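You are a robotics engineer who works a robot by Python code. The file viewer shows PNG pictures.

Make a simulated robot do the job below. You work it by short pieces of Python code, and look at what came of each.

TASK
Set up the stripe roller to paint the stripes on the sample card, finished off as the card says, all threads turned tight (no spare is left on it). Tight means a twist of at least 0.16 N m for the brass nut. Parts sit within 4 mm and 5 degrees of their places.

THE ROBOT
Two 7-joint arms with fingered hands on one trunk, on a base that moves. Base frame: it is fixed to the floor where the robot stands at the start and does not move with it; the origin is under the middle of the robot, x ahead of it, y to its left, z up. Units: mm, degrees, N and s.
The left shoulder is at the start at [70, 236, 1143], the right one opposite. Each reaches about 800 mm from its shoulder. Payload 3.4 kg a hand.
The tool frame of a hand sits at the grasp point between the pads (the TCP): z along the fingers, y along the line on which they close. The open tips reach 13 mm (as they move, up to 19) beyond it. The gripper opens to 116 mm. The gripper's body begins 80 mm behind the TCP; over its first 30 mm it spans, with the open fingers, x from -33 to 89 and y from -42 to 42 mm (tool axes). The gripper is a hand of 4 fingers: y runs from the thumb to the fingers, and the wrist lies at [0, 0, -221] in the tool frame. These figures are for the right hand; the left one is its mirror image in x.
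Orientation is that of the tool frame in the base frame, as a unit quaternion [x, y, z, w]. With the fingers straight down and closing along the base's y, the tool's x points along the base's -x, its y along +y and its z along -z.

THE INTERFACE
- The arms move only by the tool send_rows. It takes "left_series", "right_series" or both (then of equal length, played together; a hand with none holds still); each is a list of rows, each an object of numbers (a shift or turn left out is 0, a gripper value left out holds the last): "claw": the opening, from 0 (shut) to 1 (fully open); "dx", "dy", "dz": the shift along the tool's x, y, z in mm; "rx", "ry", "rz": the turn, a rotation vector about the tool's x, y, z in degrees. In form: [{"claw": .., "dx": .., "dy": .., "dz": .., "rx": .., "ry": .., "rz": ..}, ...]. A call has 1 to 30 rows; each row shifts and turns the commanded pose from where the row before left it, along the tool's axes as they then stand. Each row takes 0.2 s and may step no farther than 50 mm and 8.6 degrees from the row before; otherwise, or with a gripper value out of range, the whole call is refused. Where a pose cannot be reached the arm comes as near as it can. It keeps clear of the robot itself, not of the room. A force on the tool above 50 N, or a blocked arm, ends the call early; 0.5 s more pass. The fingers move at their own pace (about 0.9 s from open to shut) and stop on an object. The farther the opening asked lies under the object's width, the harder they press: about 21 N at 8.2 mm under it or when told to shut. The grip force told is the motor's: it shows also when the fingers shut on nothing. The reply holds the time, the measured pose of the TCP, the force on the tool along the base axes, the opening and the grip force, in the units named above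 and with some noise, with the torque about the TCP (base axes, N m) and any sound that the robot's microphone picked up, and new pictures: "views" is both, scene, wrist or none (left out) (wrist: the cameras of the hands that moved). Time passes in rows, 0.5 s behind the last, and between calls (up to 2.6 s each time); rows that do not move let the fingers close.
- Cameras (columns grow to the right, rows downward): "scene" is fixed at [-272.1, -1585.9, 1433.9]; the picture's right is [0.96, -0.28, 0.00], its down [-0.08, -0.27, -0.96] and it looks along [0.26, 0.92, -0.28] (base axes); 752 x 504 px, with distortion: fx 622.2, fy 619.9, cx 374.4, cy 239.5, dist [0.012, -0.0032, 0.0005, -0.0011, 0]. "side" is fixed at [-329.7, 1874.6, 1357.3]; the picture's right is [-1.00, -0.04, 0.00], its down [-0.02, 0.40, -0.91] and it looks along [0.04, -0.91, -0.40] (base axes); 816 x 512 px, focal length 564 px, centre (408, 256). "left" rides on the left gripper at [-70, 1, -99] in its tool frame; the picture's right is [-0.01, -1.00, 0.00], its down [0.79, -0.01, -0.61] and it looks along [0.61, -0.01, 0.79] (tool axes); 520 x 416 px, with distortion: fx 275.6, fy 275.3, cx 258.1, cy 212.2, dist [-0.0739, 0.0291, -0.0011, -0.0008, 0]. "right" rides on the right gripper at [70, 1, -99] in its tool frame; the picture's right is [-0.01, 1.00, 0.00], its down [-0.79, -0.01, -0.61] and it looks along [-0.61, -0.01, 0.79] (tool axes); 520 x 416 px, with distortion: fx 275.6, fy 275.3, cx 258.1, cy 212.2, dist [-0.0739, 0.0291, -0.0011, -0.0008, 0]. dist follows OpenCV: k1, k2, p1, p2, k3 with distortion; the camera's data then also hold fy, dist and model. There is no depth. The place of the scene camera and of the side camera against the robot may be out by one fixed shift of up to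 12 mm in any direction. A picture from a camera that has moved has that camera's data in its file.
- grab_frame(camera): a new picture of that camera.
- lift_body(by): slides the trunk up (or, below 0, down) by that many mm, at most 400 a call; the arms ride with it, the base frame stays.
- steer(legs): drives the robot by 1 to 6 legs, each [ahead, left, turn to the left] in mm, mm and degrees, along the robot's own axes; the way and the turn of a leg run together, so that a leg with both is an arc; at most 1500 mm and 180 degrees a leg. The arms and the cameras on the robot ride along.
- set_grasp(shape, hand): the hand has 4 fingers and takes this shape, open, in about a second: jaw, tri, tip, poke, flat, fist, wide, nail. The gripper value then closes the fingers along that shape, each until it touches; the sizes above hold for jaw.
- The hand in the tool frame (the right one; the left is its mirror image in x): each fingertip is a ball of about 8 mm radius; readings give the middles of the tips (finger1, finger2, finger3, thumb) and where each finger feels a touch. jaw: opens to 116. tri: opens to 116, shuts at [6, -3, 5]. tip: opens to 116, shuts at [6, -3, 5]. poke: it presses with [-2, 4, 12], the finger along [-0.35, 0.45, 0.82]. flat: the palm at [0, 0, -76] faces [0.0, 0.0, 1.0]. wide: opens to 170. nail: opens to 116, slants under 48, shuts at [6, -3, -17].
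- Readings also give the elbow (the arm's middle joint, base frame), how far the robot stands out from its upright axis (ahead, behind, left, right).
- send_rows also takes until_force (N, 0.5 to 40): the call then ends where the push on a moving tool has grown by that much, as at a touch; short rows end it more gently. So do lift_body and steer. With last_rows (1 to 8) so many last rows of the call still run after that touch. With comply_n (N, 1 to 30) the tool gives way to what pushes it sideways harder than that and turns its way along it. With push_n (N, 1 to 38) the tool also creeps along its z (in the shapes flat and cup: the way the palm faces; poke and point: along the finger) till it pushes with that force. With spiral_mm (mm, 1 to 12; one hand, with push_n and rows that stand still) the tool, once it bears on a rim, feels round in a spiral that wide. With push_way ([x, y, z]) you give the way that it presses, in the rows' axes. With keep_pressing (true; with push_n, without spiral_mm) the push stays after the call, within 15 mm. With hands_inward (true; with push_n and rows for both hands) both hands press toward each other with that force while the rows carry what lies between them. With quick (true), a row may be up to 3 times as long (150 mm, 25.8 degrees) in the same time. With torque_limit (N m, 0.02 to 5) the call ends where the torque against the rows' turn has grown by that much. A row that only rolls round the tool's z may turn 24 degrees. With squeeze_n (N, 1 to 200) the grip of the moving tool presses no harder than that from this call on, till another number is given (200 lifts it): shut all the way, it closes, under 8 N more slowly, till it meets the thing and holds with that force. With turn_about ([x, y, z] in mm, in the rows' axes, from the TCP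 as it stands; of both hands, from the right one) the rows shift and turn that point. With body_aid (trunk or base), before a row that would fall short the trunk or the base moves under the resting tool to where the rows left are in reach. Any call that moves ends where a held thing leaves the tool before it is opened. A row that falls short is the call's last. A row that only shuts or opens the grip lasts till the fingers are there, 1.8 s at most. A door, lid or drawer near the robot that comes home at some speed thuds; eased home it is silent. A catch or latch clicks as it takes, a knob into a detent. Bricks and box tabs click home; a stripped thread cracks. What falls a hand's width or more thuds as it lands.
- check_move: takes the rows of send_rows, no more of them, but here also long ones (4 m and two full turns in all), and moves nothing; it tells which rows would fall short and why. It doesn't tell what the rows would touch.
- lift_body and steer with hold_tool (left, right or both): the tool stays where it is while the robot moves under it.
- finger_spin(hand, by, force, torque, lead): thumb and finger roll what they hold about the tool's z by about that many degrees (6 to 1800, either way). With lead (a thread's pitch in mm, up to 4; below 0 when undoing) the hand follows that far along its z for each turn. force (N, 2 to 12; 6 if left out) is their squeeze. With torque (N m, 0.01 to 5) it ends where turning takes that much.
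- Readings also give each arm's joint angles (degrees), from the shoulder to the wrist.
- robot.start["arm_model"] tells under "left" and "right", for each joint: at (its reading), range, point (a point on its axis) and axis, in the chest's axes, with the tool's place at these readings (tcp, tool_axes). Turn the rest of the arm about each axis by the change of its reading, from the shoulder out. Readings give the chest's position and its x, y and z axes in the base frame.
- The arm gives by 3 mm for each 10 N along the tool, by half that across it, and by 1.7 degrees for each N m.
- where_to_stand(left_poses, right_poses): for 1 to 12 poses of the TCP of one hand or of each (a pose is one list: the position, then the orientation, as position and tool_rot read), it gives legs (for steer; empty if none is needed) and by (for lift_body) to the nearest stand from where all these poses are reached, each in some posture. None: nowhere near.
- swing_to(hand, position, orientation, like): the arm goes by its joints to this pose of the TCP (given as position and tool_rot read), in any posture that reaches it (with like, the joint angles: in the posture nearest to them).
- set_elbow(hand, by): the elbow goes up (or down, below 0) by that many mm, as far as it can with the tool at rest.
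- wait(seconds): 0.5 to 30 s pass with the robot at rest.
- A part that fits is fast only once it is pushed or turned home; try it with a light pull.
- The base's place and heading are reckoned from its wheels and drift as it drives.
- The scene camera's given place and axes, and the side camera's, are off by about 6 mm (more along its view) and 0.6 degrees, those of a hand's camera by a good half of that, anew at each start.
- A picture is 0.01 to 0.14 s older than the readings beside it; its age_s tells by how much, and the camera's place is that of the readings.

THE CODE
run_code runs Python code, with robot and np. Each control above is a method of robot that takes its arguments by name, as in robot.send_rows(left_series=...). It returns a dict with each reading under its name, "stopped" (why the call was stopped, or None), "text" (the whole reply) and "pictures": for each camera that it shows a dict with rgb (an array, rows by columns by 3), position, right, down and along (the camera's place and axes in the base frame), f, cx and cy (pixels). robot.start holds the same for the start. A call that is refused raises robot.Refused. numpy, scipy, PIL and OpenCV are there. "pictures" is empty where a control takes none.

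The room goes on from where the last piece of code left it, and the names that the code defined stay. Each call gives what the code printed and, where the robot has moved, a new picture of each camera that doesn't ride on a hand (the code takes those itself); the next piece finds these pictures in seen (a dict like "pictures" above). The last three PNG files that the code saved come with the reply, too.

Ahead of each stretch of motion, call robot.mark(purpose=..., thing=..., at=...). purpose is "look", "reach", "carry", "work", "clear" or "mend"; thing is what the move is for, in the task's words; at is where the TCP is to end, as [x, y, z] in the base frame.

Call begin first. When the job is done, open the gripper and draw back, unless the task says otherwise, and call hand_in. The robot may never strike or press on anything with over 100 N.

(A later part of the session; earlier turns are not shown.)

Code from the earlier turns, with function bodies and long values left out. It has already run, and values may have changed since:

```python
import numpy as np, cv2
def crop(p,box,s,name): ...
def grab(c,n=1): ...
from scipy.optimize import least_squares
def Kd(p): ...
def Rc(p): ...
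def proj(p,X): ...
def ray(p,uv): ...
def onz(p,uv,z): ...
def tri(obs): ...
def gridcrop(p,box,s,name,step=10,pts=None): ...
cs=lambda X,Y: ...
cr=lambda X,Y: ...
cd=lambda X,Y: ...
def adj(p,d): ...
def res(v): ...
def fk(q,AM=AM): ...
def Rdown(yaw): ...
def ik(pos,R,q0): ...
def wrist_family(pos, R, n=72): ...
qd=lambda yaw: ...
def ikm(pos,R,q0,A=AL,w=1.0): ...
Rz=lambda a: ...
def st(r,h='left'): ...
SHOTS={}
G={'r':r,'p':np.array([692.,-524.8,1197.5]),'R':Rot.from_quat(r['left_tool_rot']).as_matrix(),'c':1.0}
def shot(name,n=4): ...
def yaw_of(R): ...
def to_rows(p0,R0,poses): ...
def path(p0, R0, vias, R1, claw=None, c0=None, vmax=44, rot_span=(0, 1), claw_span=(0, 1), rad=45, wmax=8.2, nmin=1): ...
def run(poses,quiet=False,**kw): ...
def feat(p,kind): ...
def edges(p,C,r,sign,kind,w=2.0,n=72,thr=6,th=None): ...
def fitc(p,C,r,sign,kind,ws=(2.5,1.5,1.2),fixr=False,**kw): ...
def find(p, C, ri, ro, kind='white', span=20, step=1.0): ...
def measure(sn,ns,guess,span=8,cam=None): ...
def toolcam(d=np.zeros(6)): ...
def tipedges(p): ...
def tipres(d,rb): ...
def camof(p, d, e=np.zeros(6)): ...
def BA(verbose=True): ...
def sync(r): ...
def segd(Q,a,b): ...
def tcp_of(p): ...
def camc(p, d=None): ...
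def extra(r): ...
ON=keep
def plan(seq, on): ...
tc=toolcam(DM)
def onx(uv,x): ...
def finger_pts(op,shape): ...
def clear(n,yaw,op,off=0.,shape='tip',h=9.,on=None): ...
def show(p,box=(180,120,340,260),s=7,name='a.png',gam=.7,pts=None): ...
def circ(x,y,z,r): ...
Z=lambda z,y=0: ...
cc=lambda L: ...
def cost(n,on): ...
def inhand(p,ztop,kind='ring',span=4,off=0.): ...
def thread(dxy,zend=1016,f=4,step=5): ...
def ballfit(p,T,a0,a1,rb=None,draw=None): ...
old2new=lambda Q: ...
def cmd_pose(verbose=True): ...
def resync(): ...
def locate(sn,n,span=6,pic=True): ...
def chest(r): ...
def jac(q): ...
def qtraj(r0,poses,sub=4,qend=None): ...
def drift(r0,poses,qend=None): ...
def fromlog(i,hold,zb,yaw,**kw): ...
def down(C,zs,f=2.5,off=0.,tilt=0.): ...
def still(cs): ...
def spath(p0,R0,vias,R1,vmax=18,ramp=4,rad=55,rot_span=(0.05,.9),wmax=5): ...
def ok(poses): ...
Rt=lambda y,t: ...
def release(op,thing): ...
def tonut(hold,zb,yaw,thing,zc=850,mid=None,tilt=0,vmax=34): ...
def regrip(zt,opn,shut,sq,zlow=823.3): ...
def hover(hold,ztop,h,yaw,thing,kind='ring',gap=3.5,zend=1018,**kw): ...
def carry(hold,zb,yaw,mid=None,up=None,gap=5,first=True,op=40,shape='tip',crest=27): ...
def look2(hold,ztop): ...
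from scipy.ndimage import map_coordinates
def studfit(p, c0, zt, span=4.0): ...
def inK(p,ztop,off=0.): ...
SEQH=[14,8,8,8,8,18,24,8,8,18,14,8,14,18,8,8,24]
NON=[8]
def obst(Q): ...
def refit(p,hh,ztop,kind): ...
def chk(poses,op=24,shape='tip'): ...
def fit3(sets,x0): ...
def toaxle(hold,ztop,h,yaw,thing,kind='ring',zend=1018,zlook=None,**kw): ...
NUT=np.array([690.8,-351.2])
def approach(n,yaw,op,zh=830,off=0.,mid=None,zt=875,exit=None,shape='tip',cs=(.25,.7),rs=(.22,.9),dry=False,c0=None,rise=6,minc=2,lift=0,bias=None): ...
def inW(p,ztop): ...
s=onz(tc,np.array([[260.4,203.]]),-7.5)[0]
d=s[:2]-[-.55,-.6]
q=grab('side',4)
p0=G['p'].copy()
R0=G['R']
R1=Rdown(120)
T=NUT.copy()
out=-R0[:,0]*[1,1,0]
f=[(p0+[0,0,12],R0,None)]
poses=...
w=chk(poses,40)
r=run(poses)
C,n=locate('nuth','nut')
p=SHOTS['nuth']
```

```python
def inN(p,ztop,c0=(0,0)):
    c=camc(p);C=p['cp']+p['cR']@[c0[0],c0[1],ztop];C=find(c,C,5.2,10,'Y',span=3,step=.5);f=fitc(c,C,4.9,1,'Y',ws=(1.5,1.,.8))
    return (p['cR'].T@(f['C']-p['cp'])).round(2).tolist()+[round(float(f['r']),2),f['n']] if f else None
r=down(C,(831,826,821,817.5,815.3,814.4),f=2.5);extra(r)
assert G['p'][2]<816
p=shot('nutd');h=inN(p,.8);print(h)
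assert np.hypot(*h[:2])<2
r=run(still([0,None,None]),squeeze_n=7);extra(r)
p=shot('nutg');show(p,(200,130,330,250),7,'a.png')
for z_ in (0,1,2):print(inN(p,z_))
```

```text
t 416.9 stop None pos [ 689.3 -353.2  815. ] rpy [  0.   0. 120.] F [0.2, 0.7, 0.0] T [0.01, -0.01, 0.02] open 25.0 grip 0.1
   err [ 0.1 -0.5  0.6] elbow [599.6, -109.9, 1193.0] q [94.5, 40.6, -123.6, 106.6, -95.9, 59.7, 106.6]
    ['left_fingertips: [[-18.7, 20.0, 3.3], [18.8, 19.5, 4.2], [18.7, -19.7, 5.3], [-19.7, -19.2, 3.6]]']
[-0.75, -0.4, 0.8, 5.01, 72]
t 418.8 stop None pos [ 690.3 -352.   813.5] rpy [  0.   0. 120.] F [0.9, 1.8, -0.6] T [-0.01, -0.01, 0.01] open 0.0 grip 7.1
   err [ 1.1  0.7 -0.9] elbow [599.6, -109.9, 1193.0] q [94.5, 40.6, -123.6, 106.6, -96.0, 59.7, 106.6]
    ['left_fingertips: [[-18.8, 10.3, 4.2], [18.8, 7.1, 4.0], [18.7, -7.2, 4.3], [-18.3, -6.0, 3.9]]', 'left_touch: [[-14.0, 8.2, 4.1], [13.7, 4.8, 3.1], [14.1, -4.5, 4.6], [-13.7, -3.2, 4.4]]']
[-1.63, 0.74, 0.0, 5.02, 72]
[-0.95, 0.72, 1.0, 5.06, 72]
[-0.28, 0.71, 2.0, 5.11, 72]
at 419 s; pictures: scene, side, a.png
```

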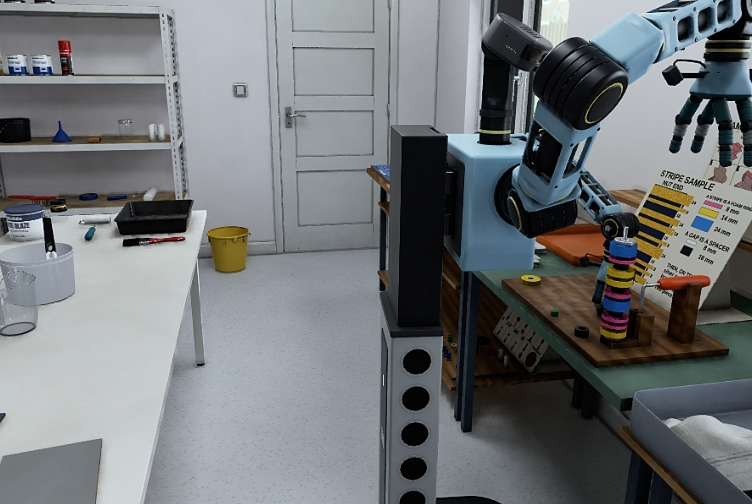

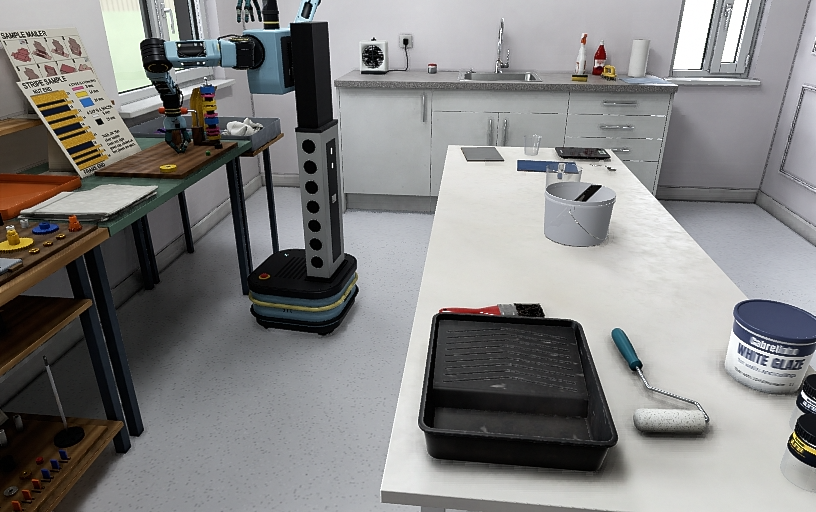

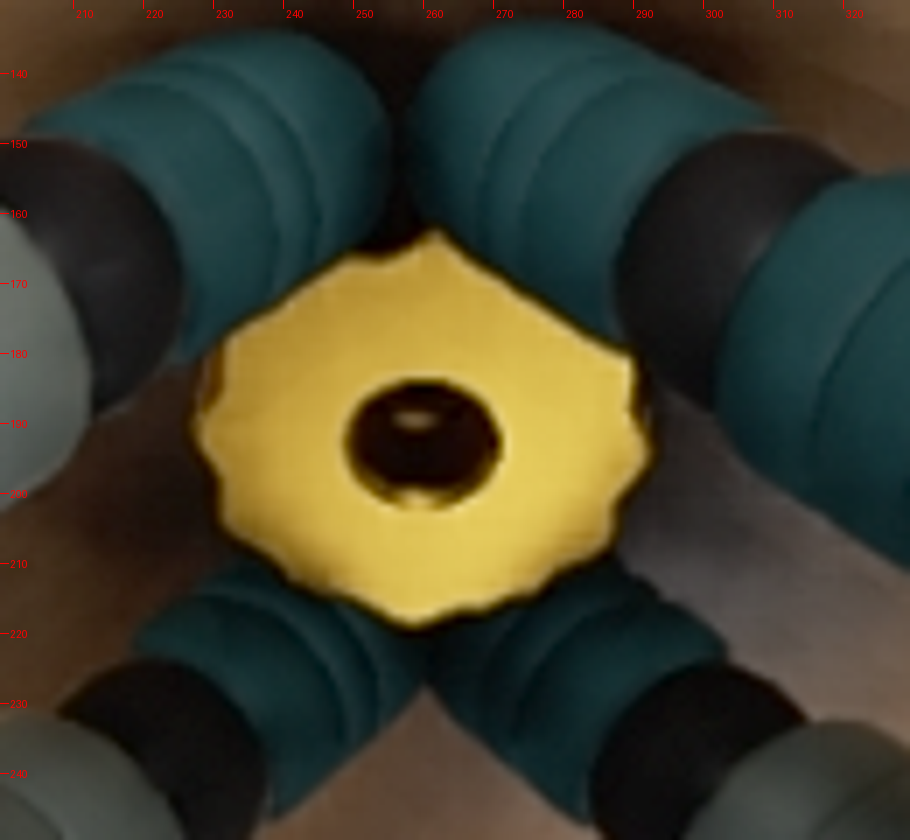

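```python
AXM=np.array([595.8,-495.1]);ON.discard('nut')
hold=(-.6,.7)
poses,T=carry(hold,15,150,gap=7,op=2)
robot.mark(purpose='carry',thing='brass nut',at=[*map(float,T),1090])
r=run(poses);extra(r)
assert not r['stopped']
p=shot('nuthov');ax=G['R'].T@(np.array([*AXM,1077.5])-G['p']);z0=G['p'][2]
show(p,(190,60,340,250),5,'a.png',pts=np.vstack([circ(ax[0],ax[1],z0-1041.5,27.3),circ(ax[0],ax[1],z0-1049.5,20.4),circ(ax[0],ax[1],z0-1017.5,27.3)]))
print(ax,inN(p,1))
```

```text
(28, 'axle') 12 [[637.0, -433.0, 1118.0], [613.0, -470.0, 1119.0], [598.0, -492.0, 1109.0], [597.0, -495.0, 1100.0]]
t 421.8 stop None pos [ 597.5 -496.5 1099.3] rpy [-2.000e-01 -1.000e-01  1.501e+02] F [0.8, -0.3, 0.2] T [0.01, 0.03, 0.01] open 0.7 grip 7.2
   err [ 0.8 -1.7 -0.2] elbow [576.6, -191.5, 1339.4] q [125.6, 21.0, -100.5, 107.8, -57.5, 83.7, 151.8]
    ['left_fingertips: [[-19.9, 10.2, 3.4], [19.0, 5.9, 2.7], [19.0, -5.2, 3.0], [-19.8, -4.1, 3.3]]', 'left_touch: [[-14.6, 7.3, 2.9], [13.9, 3.7, 2.5], [13.6, -3.8, 3.1], [-15.4, -2.7, 2.8]]']
[-0.6  0.7 22. ] [-0.36, 0.17, 1.0, 5.12, 72]
at 422 s; pictures: scene, side, a.png
```

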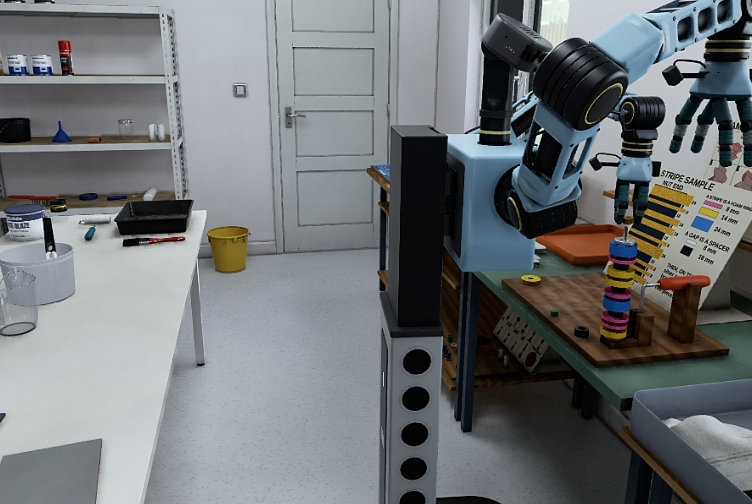

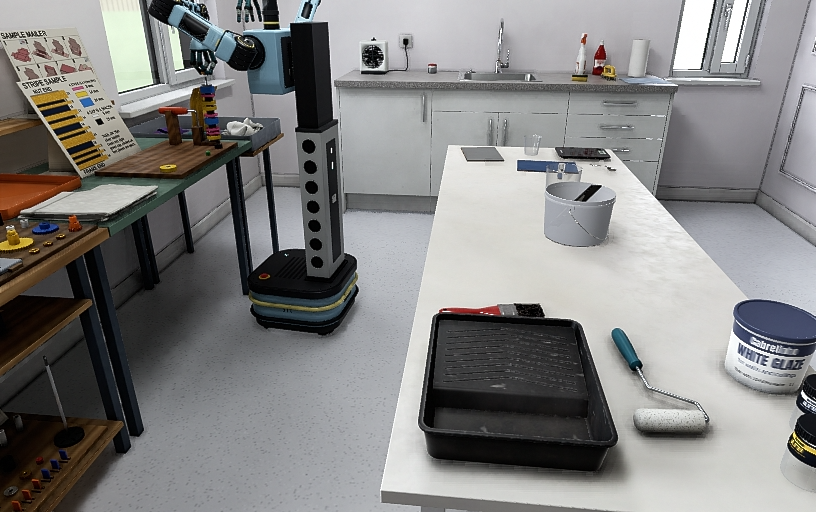

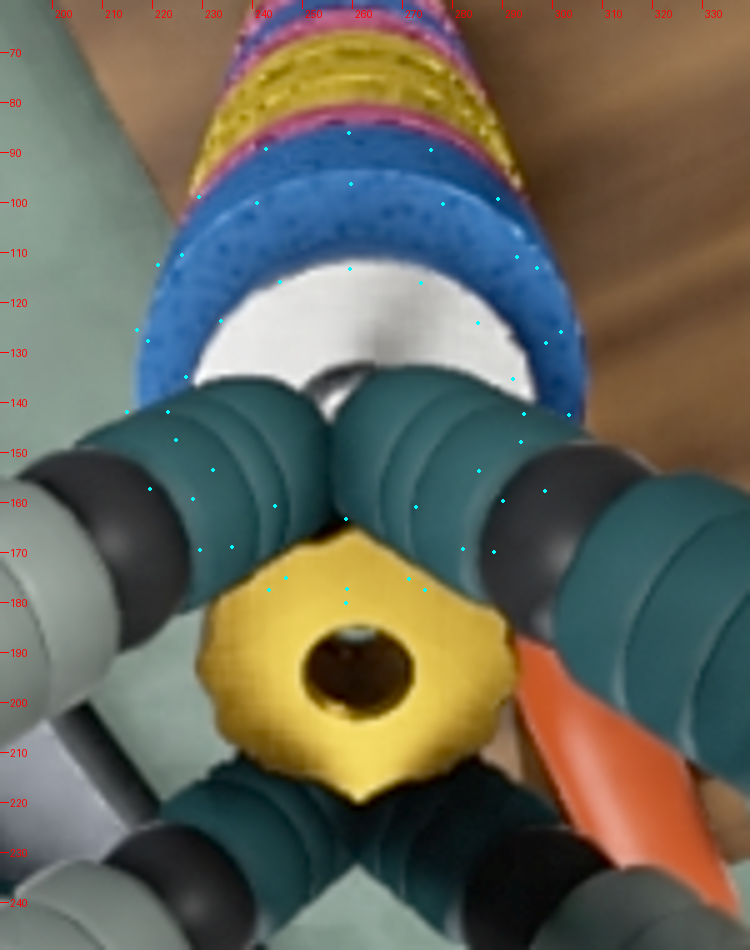

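```python
def axfit(p,zw,c0=(0,0),rmax=134):
    # washer's outer edge against the blue foam, in the tool frame
    F=p['rgb'].astype(float);F=F[...,0]+F[...,1]-.7*F[...,2];c=np.array(c0,float)
    for w in (3.5,2,1.2):
        E=[]
        for a in np.radians(np.arange(95,266,3)):
            rr=20.4+np.linspace(-w,w,41);uv=proj(tc,np.c_[c[0]+rr*np.cos(a),c[1]+rr*np.sin(a),zw+0*rr])
            if uv[:,1].max()>rmax:continue
            v=map_coordinates(F,[uv[:,1],uv[:,0]],order=1);g=np.convolve(np.gradient(v),np.ones(5)/5,'same');k=np.argmin(g)
            if g[k]<-1.5:E.append([c[0]+rr[k]*np.cos(a),c[1]+rr[k]*np.sin(a)])
        E=np.array(E);s=least_squares(lambda v:np.linalg.norm(E-v,axis=1)-20.45,c,loss='cauchy',f_scale=.2);c=s.x
    return c.round(2),len(E),np.std(s.fun).round(2)
print(axfit(SHOTS['wal'],9.2,(-1,-1),rmax=215),'stud there',onz(tc,np.array([[264.8,222.3]]),1058.7-1077.5))
a=axfit(p,G['p'][2]-1049.5,(-2,-1));print(a)
d=(a[0]-np.array([-.6,.2]))*.7
T=(G['p']+G['R']@[d[0],d[1],0])[:2]
r=run([(np.array([*T,z]),G['R'],None) for z in (1098,1096.3,1095,1095)],until_force=2);extra(r)
if r['stopped']:resync()
p=shot('nuth2');print(axfit(p,G['p'][2]-1049.5,(-.6,.2)),inN(p,0))
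show(p,(190,80,340,250),5,'a.png',pts=circ(-.6,.2,G['p'][2]-1049.5,20.4))
```

```text
(array([-0.71, -1.1 ]), 57, np.float64(0.22)) stud there [[ -0.52502666  -1.0413502  -18.8       ]]
(array([-1.61, -0.97]), 45, np.float64(0.22))
t 423.5 stop None pos [ 596.4 -494.8 1094.4] rpy [-1.000e-01 -0.000e+00  1.501e+02] F [0.7, 0.0, 0.1] T [-0.04, 0.01, -0.01] open 0.7 grip 6.6
   err [-0.1 -1.1 -0.6] elbow [577.2, -188.4, 1338.3] q [125.3, 21.6, -101.0, 108.6, -58.0, 83.1, 151.9]
    ['left_fingertips: [[-19.9, 10.2, 3.4], [19.1, 5.5, 3.6], [19.0, -5.2, 3.0], [-19.8, -4.1, 3.3]]', 'left_touch: [[-14.3, 6.6, 2.7], [13.8, 3.7, 3.4], [13.0, -4.5, 3.4], [-14.8, -3.6, 3.0]]']
(array([-1.21,  0.99]), 40, np.float64(0.18)) [-1.03, 0.19, 0.0, 5.08, 72]
at 424 s; pictures: scene, side, a.png
```

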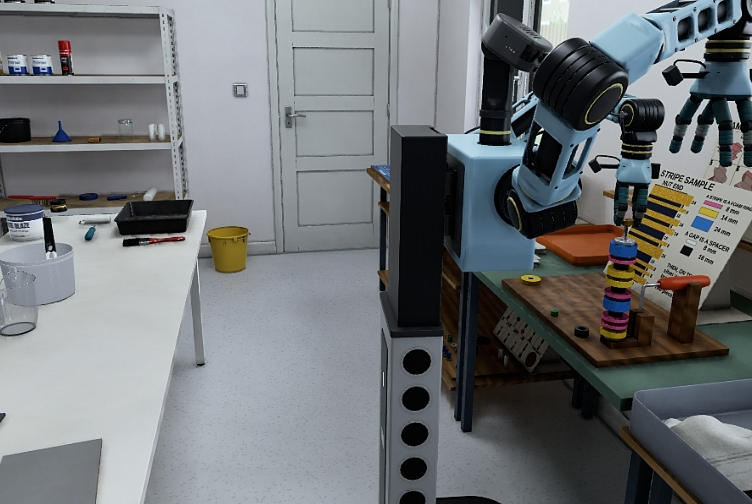

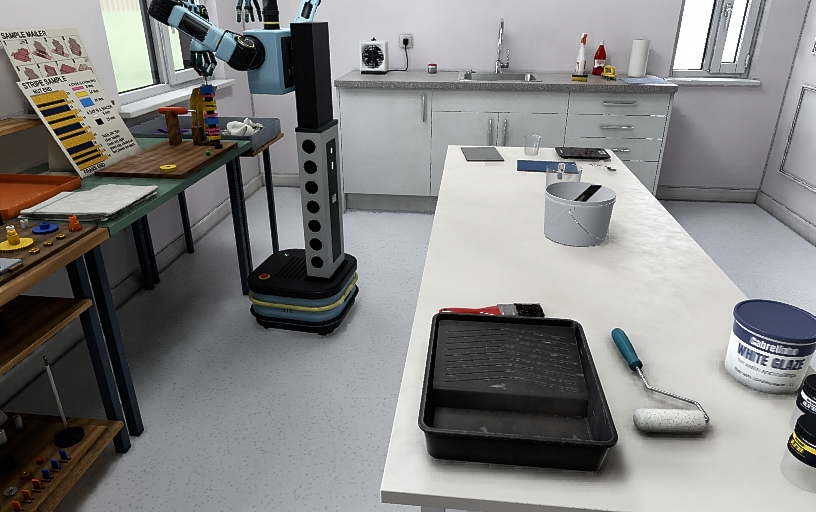

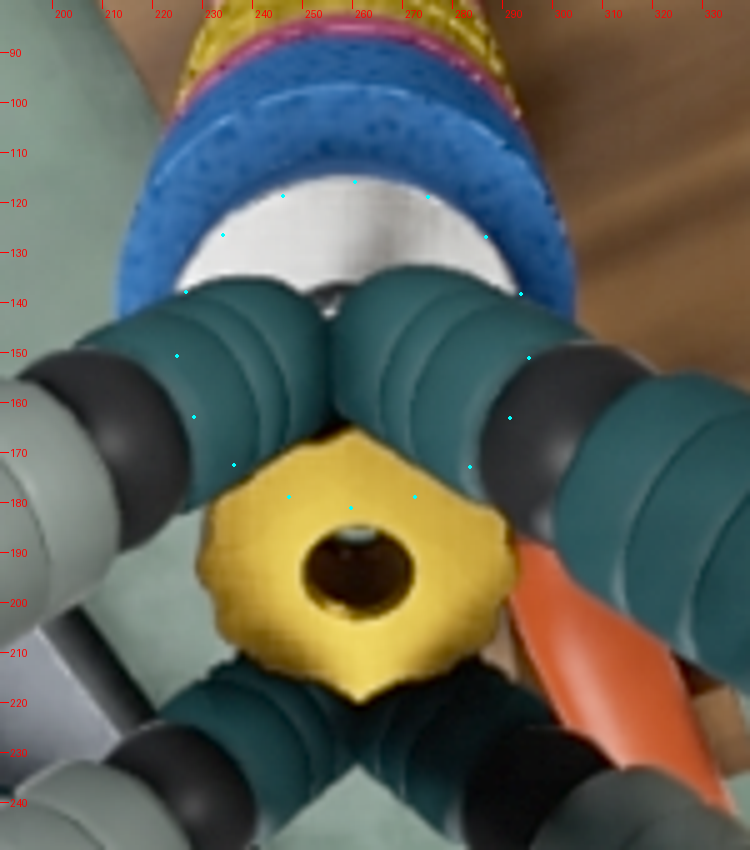

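```python
robot.mark(purpose='work',thing='brass nut',at=[*map(float,G['p'][:2]),1064])
T=(G['p']+G['R']@[-.4,.6,0])[:2]
r=run([(np.array([*T,z]),G['R'],None) for z in (1094,1092.7,1091.4,1090,1088.5,1087,1085.5,1084,1082.5,1081)],until_force=2);extra(r)
if r['stopped']:resync()
p=shot('nuth3');print(axfit(p,G['p'][2]-1049.5,(-.6,.2)),inN(p,0))
show(p,(190,80,340,250),5,'a.png',pts=circ(-.6,.2,G['p'][2]-1049.5,20.4))
q=grab('scene',4);gridcrop(q,(595,200,655,260),12,'b.png')
```

```text
t 425.9 stop None pos [ 597.8 -495.  1080.7] rpy [-2.000e-01 -1.000e-01  1.501e+02] F [-0.5, 0.1, -1.0] T [0.05, 0.0, 0.0] open 0.7 grip 6.9
   err [ 2.  -0.9 -0.3] elbow [580.8, -191.9, 1338.5] q [125.2, 21.2, -103.0, 109.7, -58.8, 80.7, 152.1]
    ['left_fingertips: [[-19.9, 10.2, 3.4], [19.1, 5.5, 3.6], [19.0, -5.2, 3.0], [-19.8, -4.1, 3.3]]', 'left_touch: [[-14.0, 7.7, 2.8], [14.2, 4.2, 2.8], [12.7, -3.7, 3.4], [-15.0, -2.4, 3.0]]']
(array([-1.47,  0.3 ]), 26, np.float64(0.14)) [-1.12, 0.19, 0.0, 5.12, 72]
at 426 s; pictures: scene, side, a.png, b.png
```

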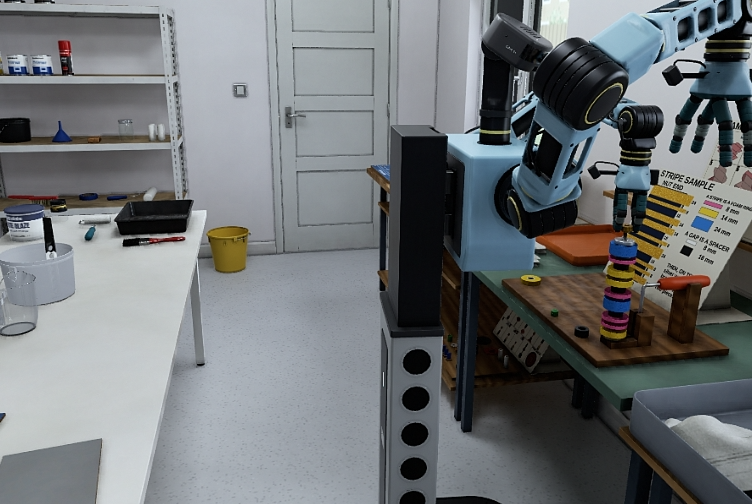

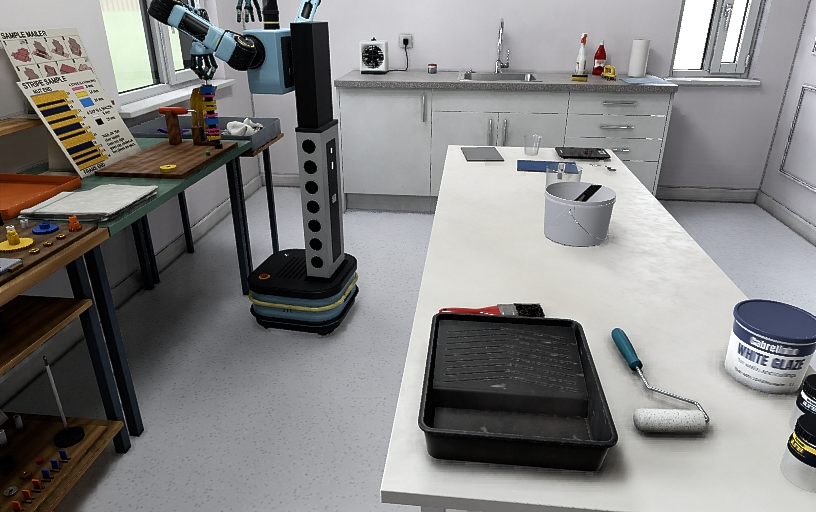

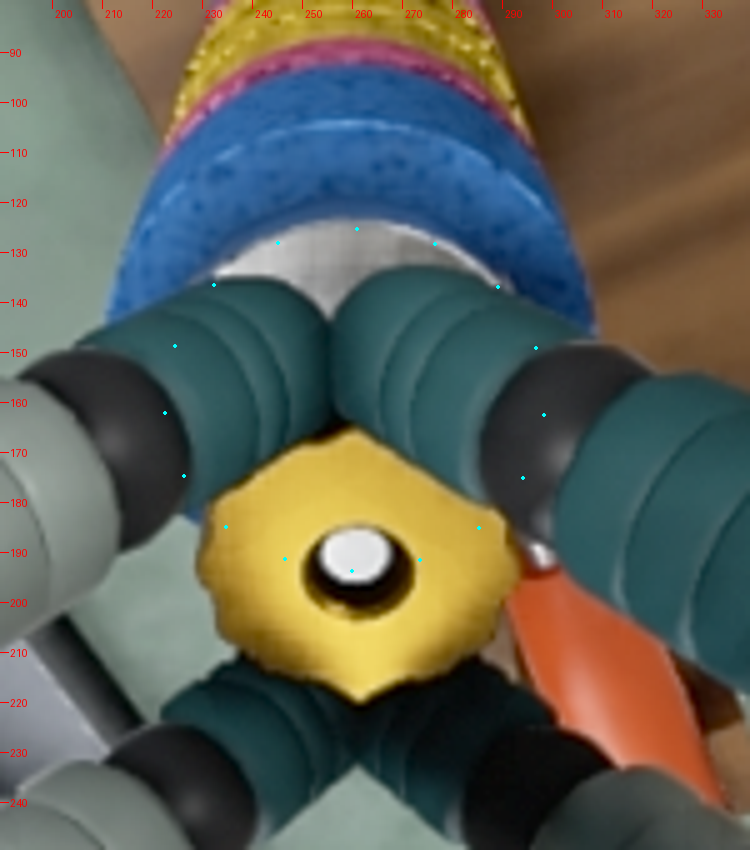

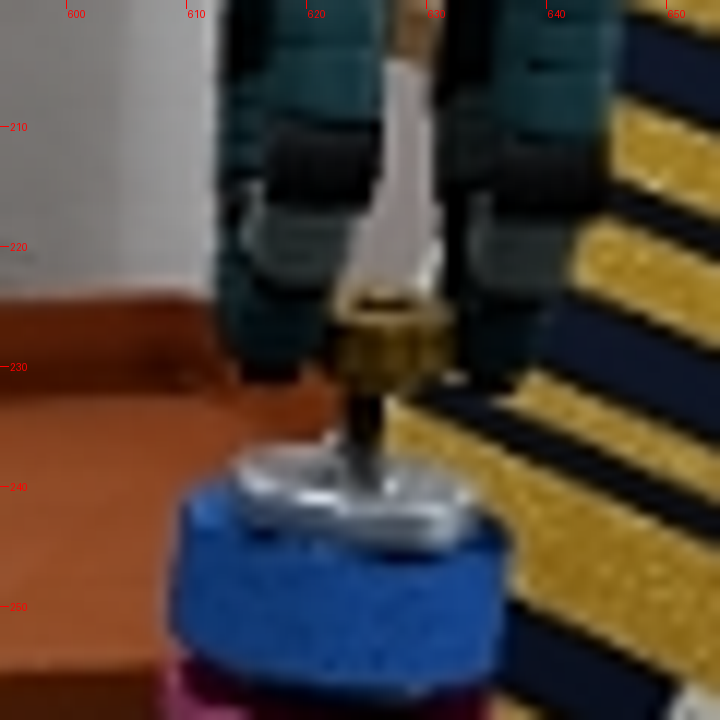

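```python
T=G['p'][:2].copy()
r=run([(np.array([*T,z]),G['R'],None) for z in np.arange(1079,1062,-1.6)],until_force=2.5);extra(r)
if r['stopped']:resync()
p=shot('nuth4');print(inN(p,0))
show(p,(200,120,330,250),6,'a.png')
q=grab('scene',4);gridcrop(q,(595,200,655,260),12,'b.png')
```

```text
t 428.3 stop stopped in row 9 (left hand): the force on the tool changed by as much as was asked; the commanded pose now lies on the row's line, as far along as the tool got pos [ 596.1 -493.9 1069.3] rpy [-2.000e-01 -1.000e-01  1.501e+02] F [-0.7, -0.1, -0.4] T [-0.01, 0.01, 0.01] open 0.8 grip 6.7
   err [0.3 0.2 6.3] elbow [584.3, -189.7, 1333.9] q [124.4, 21.2, -103.8, 110.7, -59.9, 79.4, 152.7]
    ['left_fingertips: [[-19.9, 10.2, 3.4], [19.1, 5.5, 3.6], [19.0, -5.2, 3.0], [-20.0, -4.1, 3.2]]', 'left_touch: [[-14.7, 7.2, 3.3], [13.6, 4.2, 2.2], [13.6, -4.0, 3.6], [-14.9, -1.8, 3.4]]']
cmd [ 596.39 -494.72 1070.01] [-6.0000e-02  0.0000e+00  1.5006e+02] rms 0.1 was [ 595.8 -494.1 1063. ]
[-2.81, 0.03, -0.0, 4.73, 40]
at 428 s; pictures: scene, side, a.png, b.png
```

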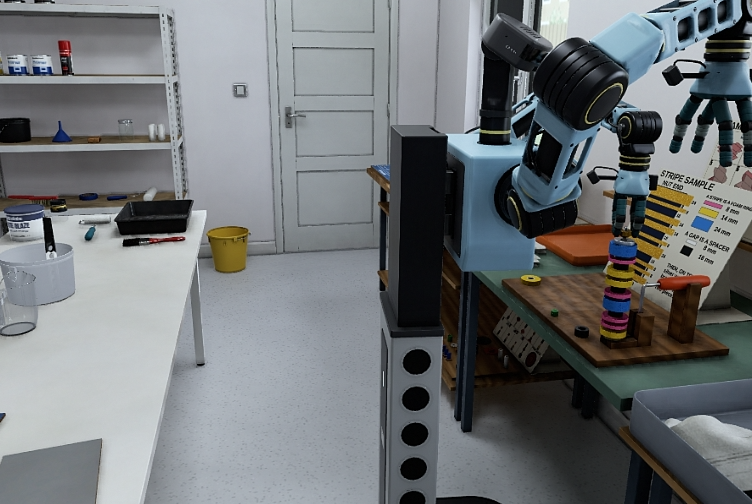

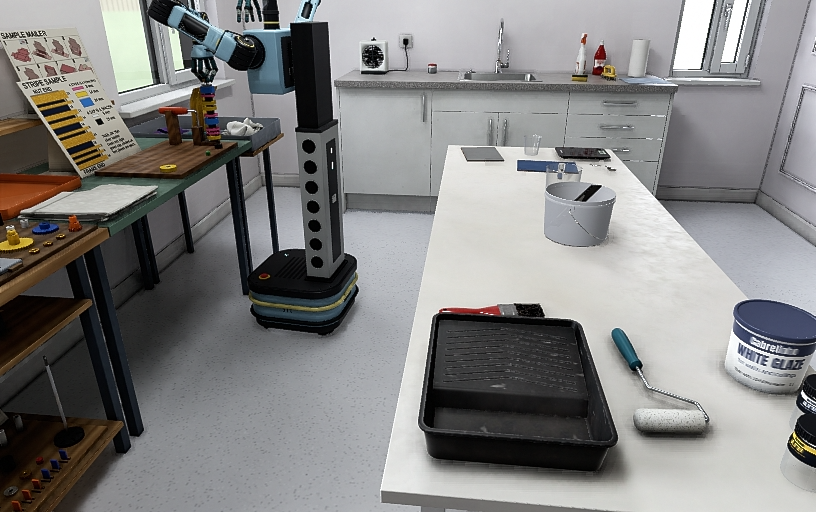

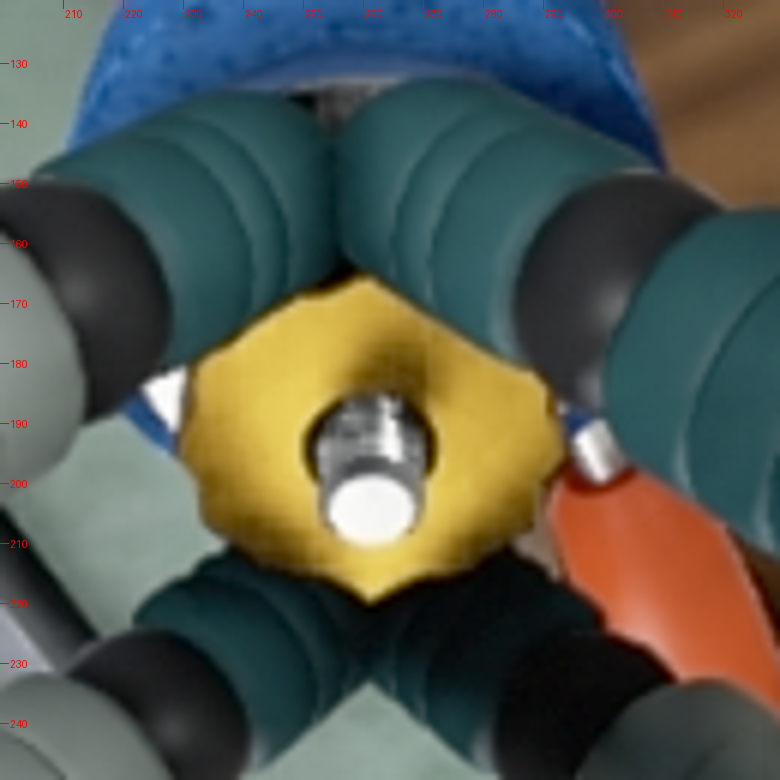

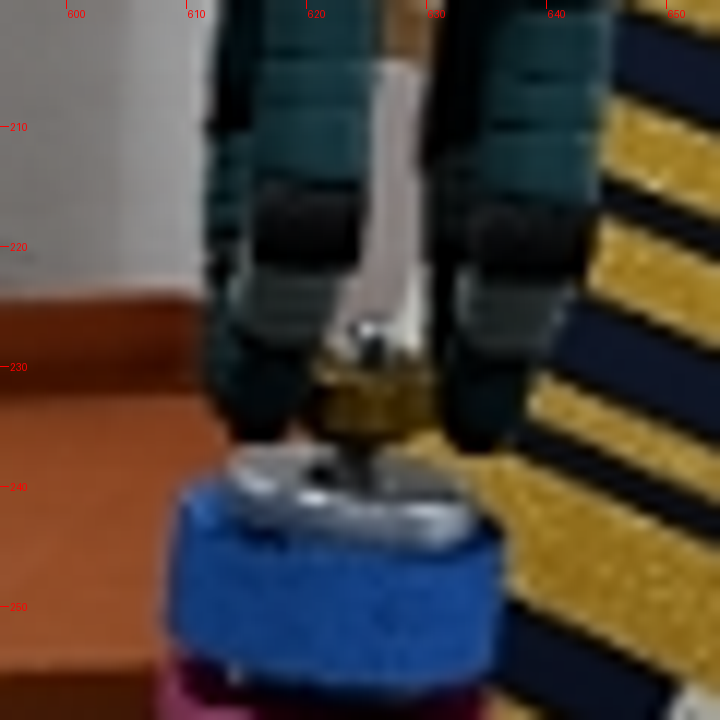

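```python
def roll(total,step=20,first=None,**kw):
    n=int(np.ceil(abs(total)/step));rows=[dict(rz=total/n) for i in range(n)]
    if first:rows=first+rows
    r=robot.send_rows(left_series=rows,**kw);G['r']=r;st(r);extra(r);print('   q7',r['left_joint angles'][6]);resync();return r
r=roll(312,first=[dict(dy=.6)],push_n=3,torque_limit=.12)
print([l for l in r['text'].split('\n') if not l.startswith(('left_','right_','chest','robot','stands','trunk'))])
p=shot('nuts1');show(p,(200,120,330,250),6,'a.png')
q=grab('scene',4);gridcrop(q,(595,200,655,260),12,'b.png')
```

```text
t 432.5 stop None pos [ 595.8 -494.6 1069. ] rpy [ 1.000e-01 -1.000e-01 -1.621e+02] F [-0.3, -0.5, 0.6] T [-0.03, -0.01, 0.02] open 0.9 grip 7.2
    ['left_fingertips: [[-19.9, 10.2, 3.4], [19.2, 4.2, 2.8], [19.0, -5.2, 3.0], [-20.0, -4.1, 3.2]]', 'left_touch: [[-14.2, 7.2, 3.2], [13.9, 3.2, 1.6], [14.9, -3.4, 2.9], [-14.2, -1.8, 3.0]]']
   q7 -150.7
cmd [ 595.73 -494.95 1068.  ] [-2.0000e-02 -1.0000e-01 -1.6204e+02] rms 0.17 was [ 596.4 -494.7 1070. ]
['clock: 432.5', "left joints allow a turn about the tool's z of: [20.0, -360.0]"]
at 433 s; pictures: scene, side, a.png, b.png
```

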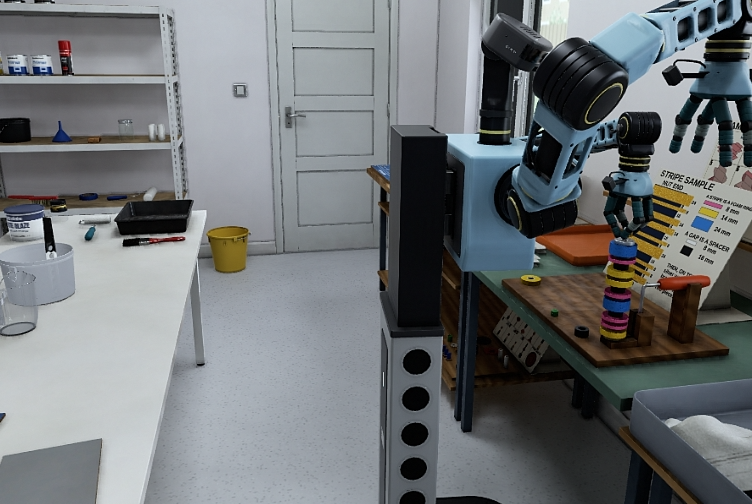

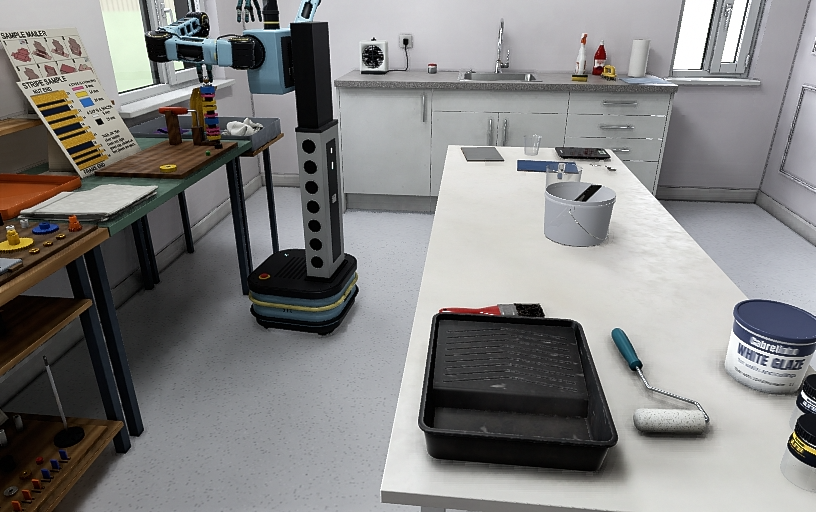

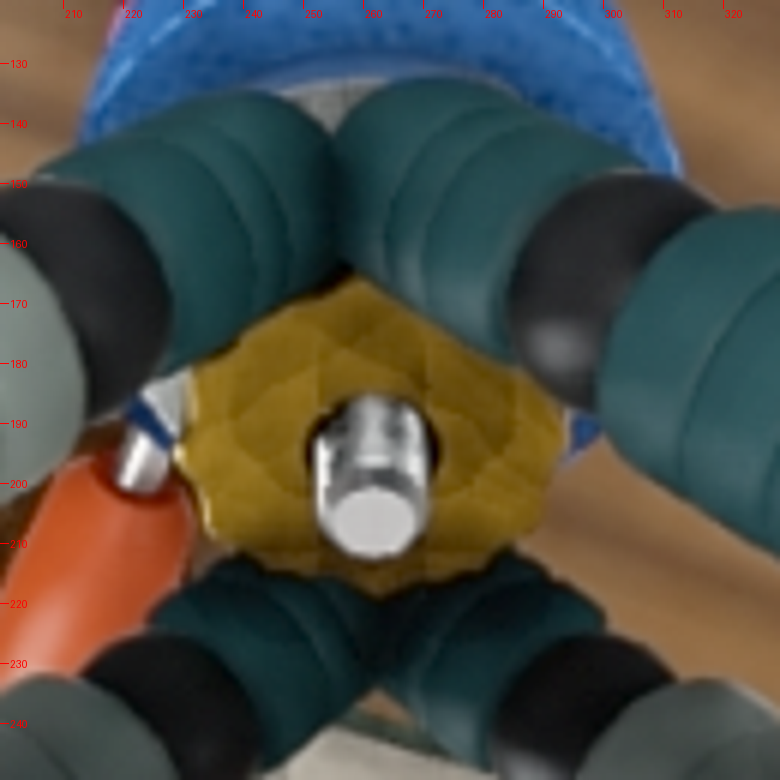

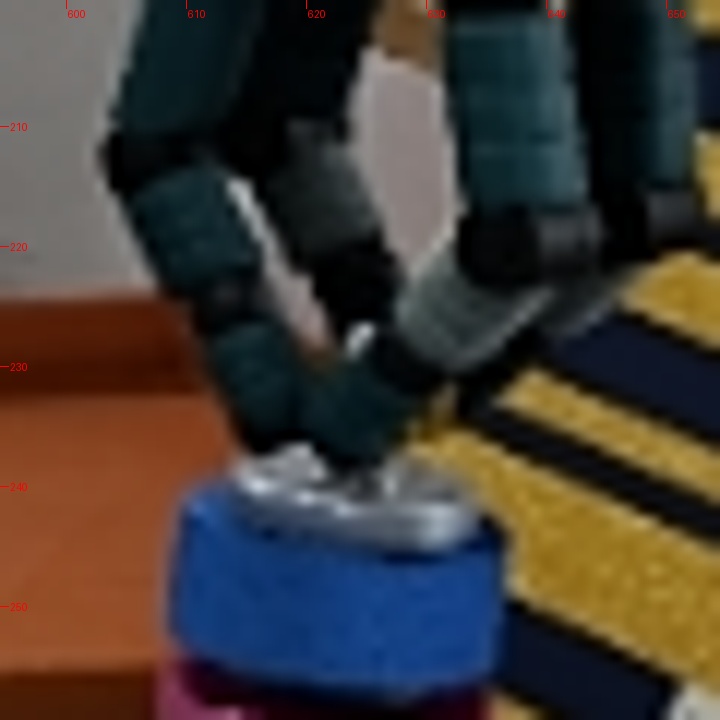

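```python
def back(total,op=20,sq=7,shift=(0,0,0)):
    n=int(np.ceil(total/23.9));rows=[dict(claw=op/116,dx=shift[0],dy=shift[1],dz=shift[2])]+[dict(rz=-total/n) for i in range(n)]
    r=robot.send_rows(left_series=rows);G['r']=r;G['c']=op/116;st(r);resync()
    p=shot('nb',2);return r,p
r,p=back(312);show(p,(200,120,330,250),6,'b.png')
print('q7',r['left_joint angles'][6],studfit(p,(0,0),G['p'][2]-1077.5,span=3))
```

```text
t 436.8 stop None pos [ 595.4 -494.1 1067.8] rpy [-2.0e-01 -1.0e-01  1.5e+02] F [0.7, 0.3, -0.4] T [0.02, 0.02, 0.01] open 19.9 grip 0.0
cmd [ 595.15 -494.51 1067.6 ] [ 1.0000e-02 -2.0000e-02  1.5002e+02] rms 0.15 was [ 595.7 -494.9 1068. ]
q7 152.4 (array([ 0.3       ,  0.1       , -9.89785109]), 227, np.float64(15.0))
at 437 s; pictures: scene, side, b.png
```

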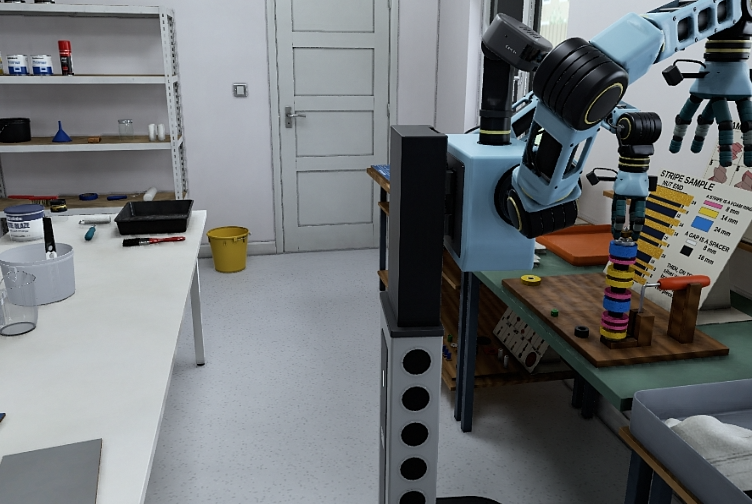

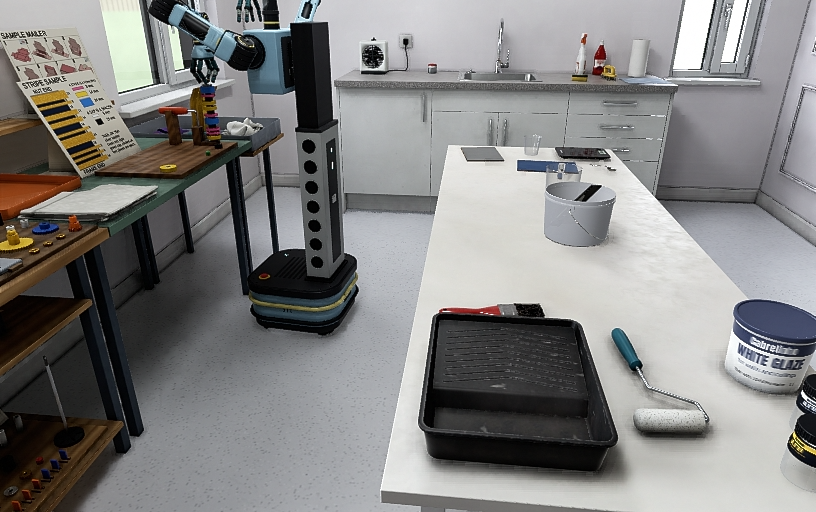

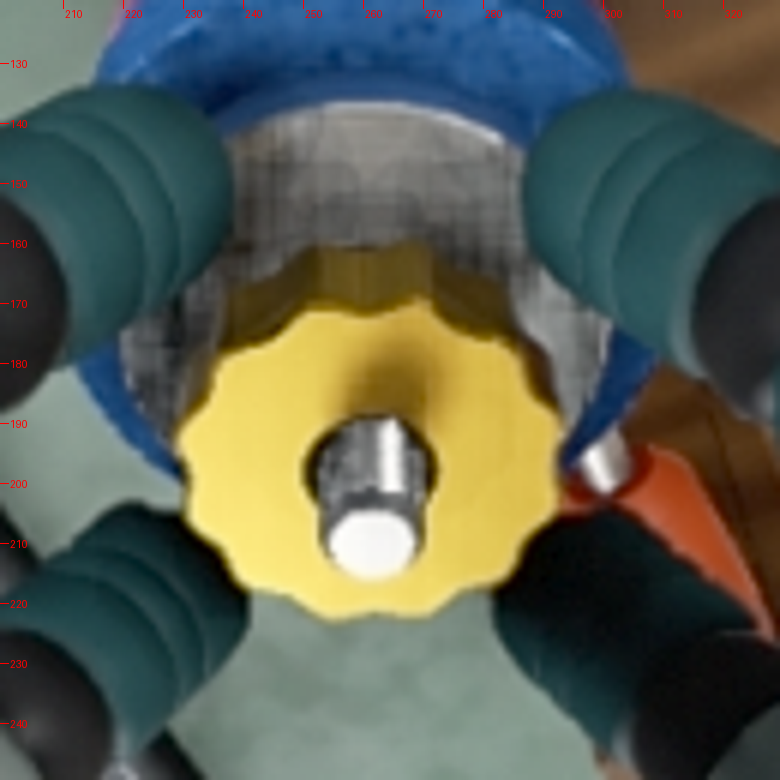

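```python
def grip(dx=0,dy=0,dz=0,sq=7):
    r=robot.send_rows(left_series=[dict(dx=dx,dy=dy,dz=dz,claw=14/116),dict(claw=0.)],squeeze_n=sq);G['r']=r;G['c']=0.;st(r);extra(r);return r
r=grip(1.0,0)
assert sum(t is not None for t in r['left_touch'])>=3
r=roll(312,step=23,push_n=2,torque_limit=.12)
p=shot('nuts2',2);show(p,(200,120,330,250),6,'a.png')
if not r['stopped']:
    r,p=back(312);show(p,(200,120,330,250),6,'b.png')
    print('q7',r['left_joint angles'][6],studfit(p,(0,0),G['p'][2]-1077.5,span=3))
```

```text
t 438.2 stop None pos [ 596.  -494.7 1067.8] rpy [-1.000e-01 -0.000e+00  1.499e+02] F [-0.8, -0.2, -0.3] T [-0.02, 0.04, 0.0] open 11.3 grip 5.0
    ['left_fingertips: [[-18.8, 10.5, 2.9], [19.1, 9.8, 2.2], [19.5, -9.8, 3.3], [-19.3, -11.3, 3.1]]', 'left_touch: [[-12.8, 6.9, 3.2], [13.8, 5.6, 2.0], [14.0, -6.4, 3.0], [-13.0, -8.1, 2.8]]']
t 441.7 stop None pos [ 595.3 -496.3 1066.2] rpy [ 2.000e-01  1.000e-01 -1.618e+02] F [1.2, 0.4, 1.6] T [0.02, -0.01, 0.04] open 10.5 grip 4.7
    ['left_fingertips: [[-19.2, 9.4, 3.2], [18.9, 7.8, 2.2], [19.2, -9.2, 2.6], [-19.4, -8.8, 1.4]]', 'left_touch: [[-14.6, 5.6, 3.8], [13.2, 4.6, 1.5], [14.2, -4.8, 3.1], [-14.0, -5.9, 1.7]]']
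   q7 -150.5
cmd [ 596.26 -495.53 1065.24] [-2.0000e-02  3.0000e-02 -1.6199e+02] rms 0.08 was [ 595.2 -494.5 1067.6]
t 445.9 stop None pos [ 596.4 -496.2 1064.5] rpy [-1.0e-01  1.0e-01  1.5e+02] F [-0.5, 0.3, 0.2] T [-0.03, 0.03, 0.03] open 20.6 grip 0.2
cmd [ 596.4  -495.24 1064.92] [8.0000e-02 7.0000e-02 1.5014e+02] rms 0.13 was [ 596.3 -495.5 1065.2]
q7 152.0 (array([ -1.3       ,  -0.5       , -12.57706358]), 244, np.float64(11.3))
at 446 s; pictures: scene, side, a.png, b.png
```

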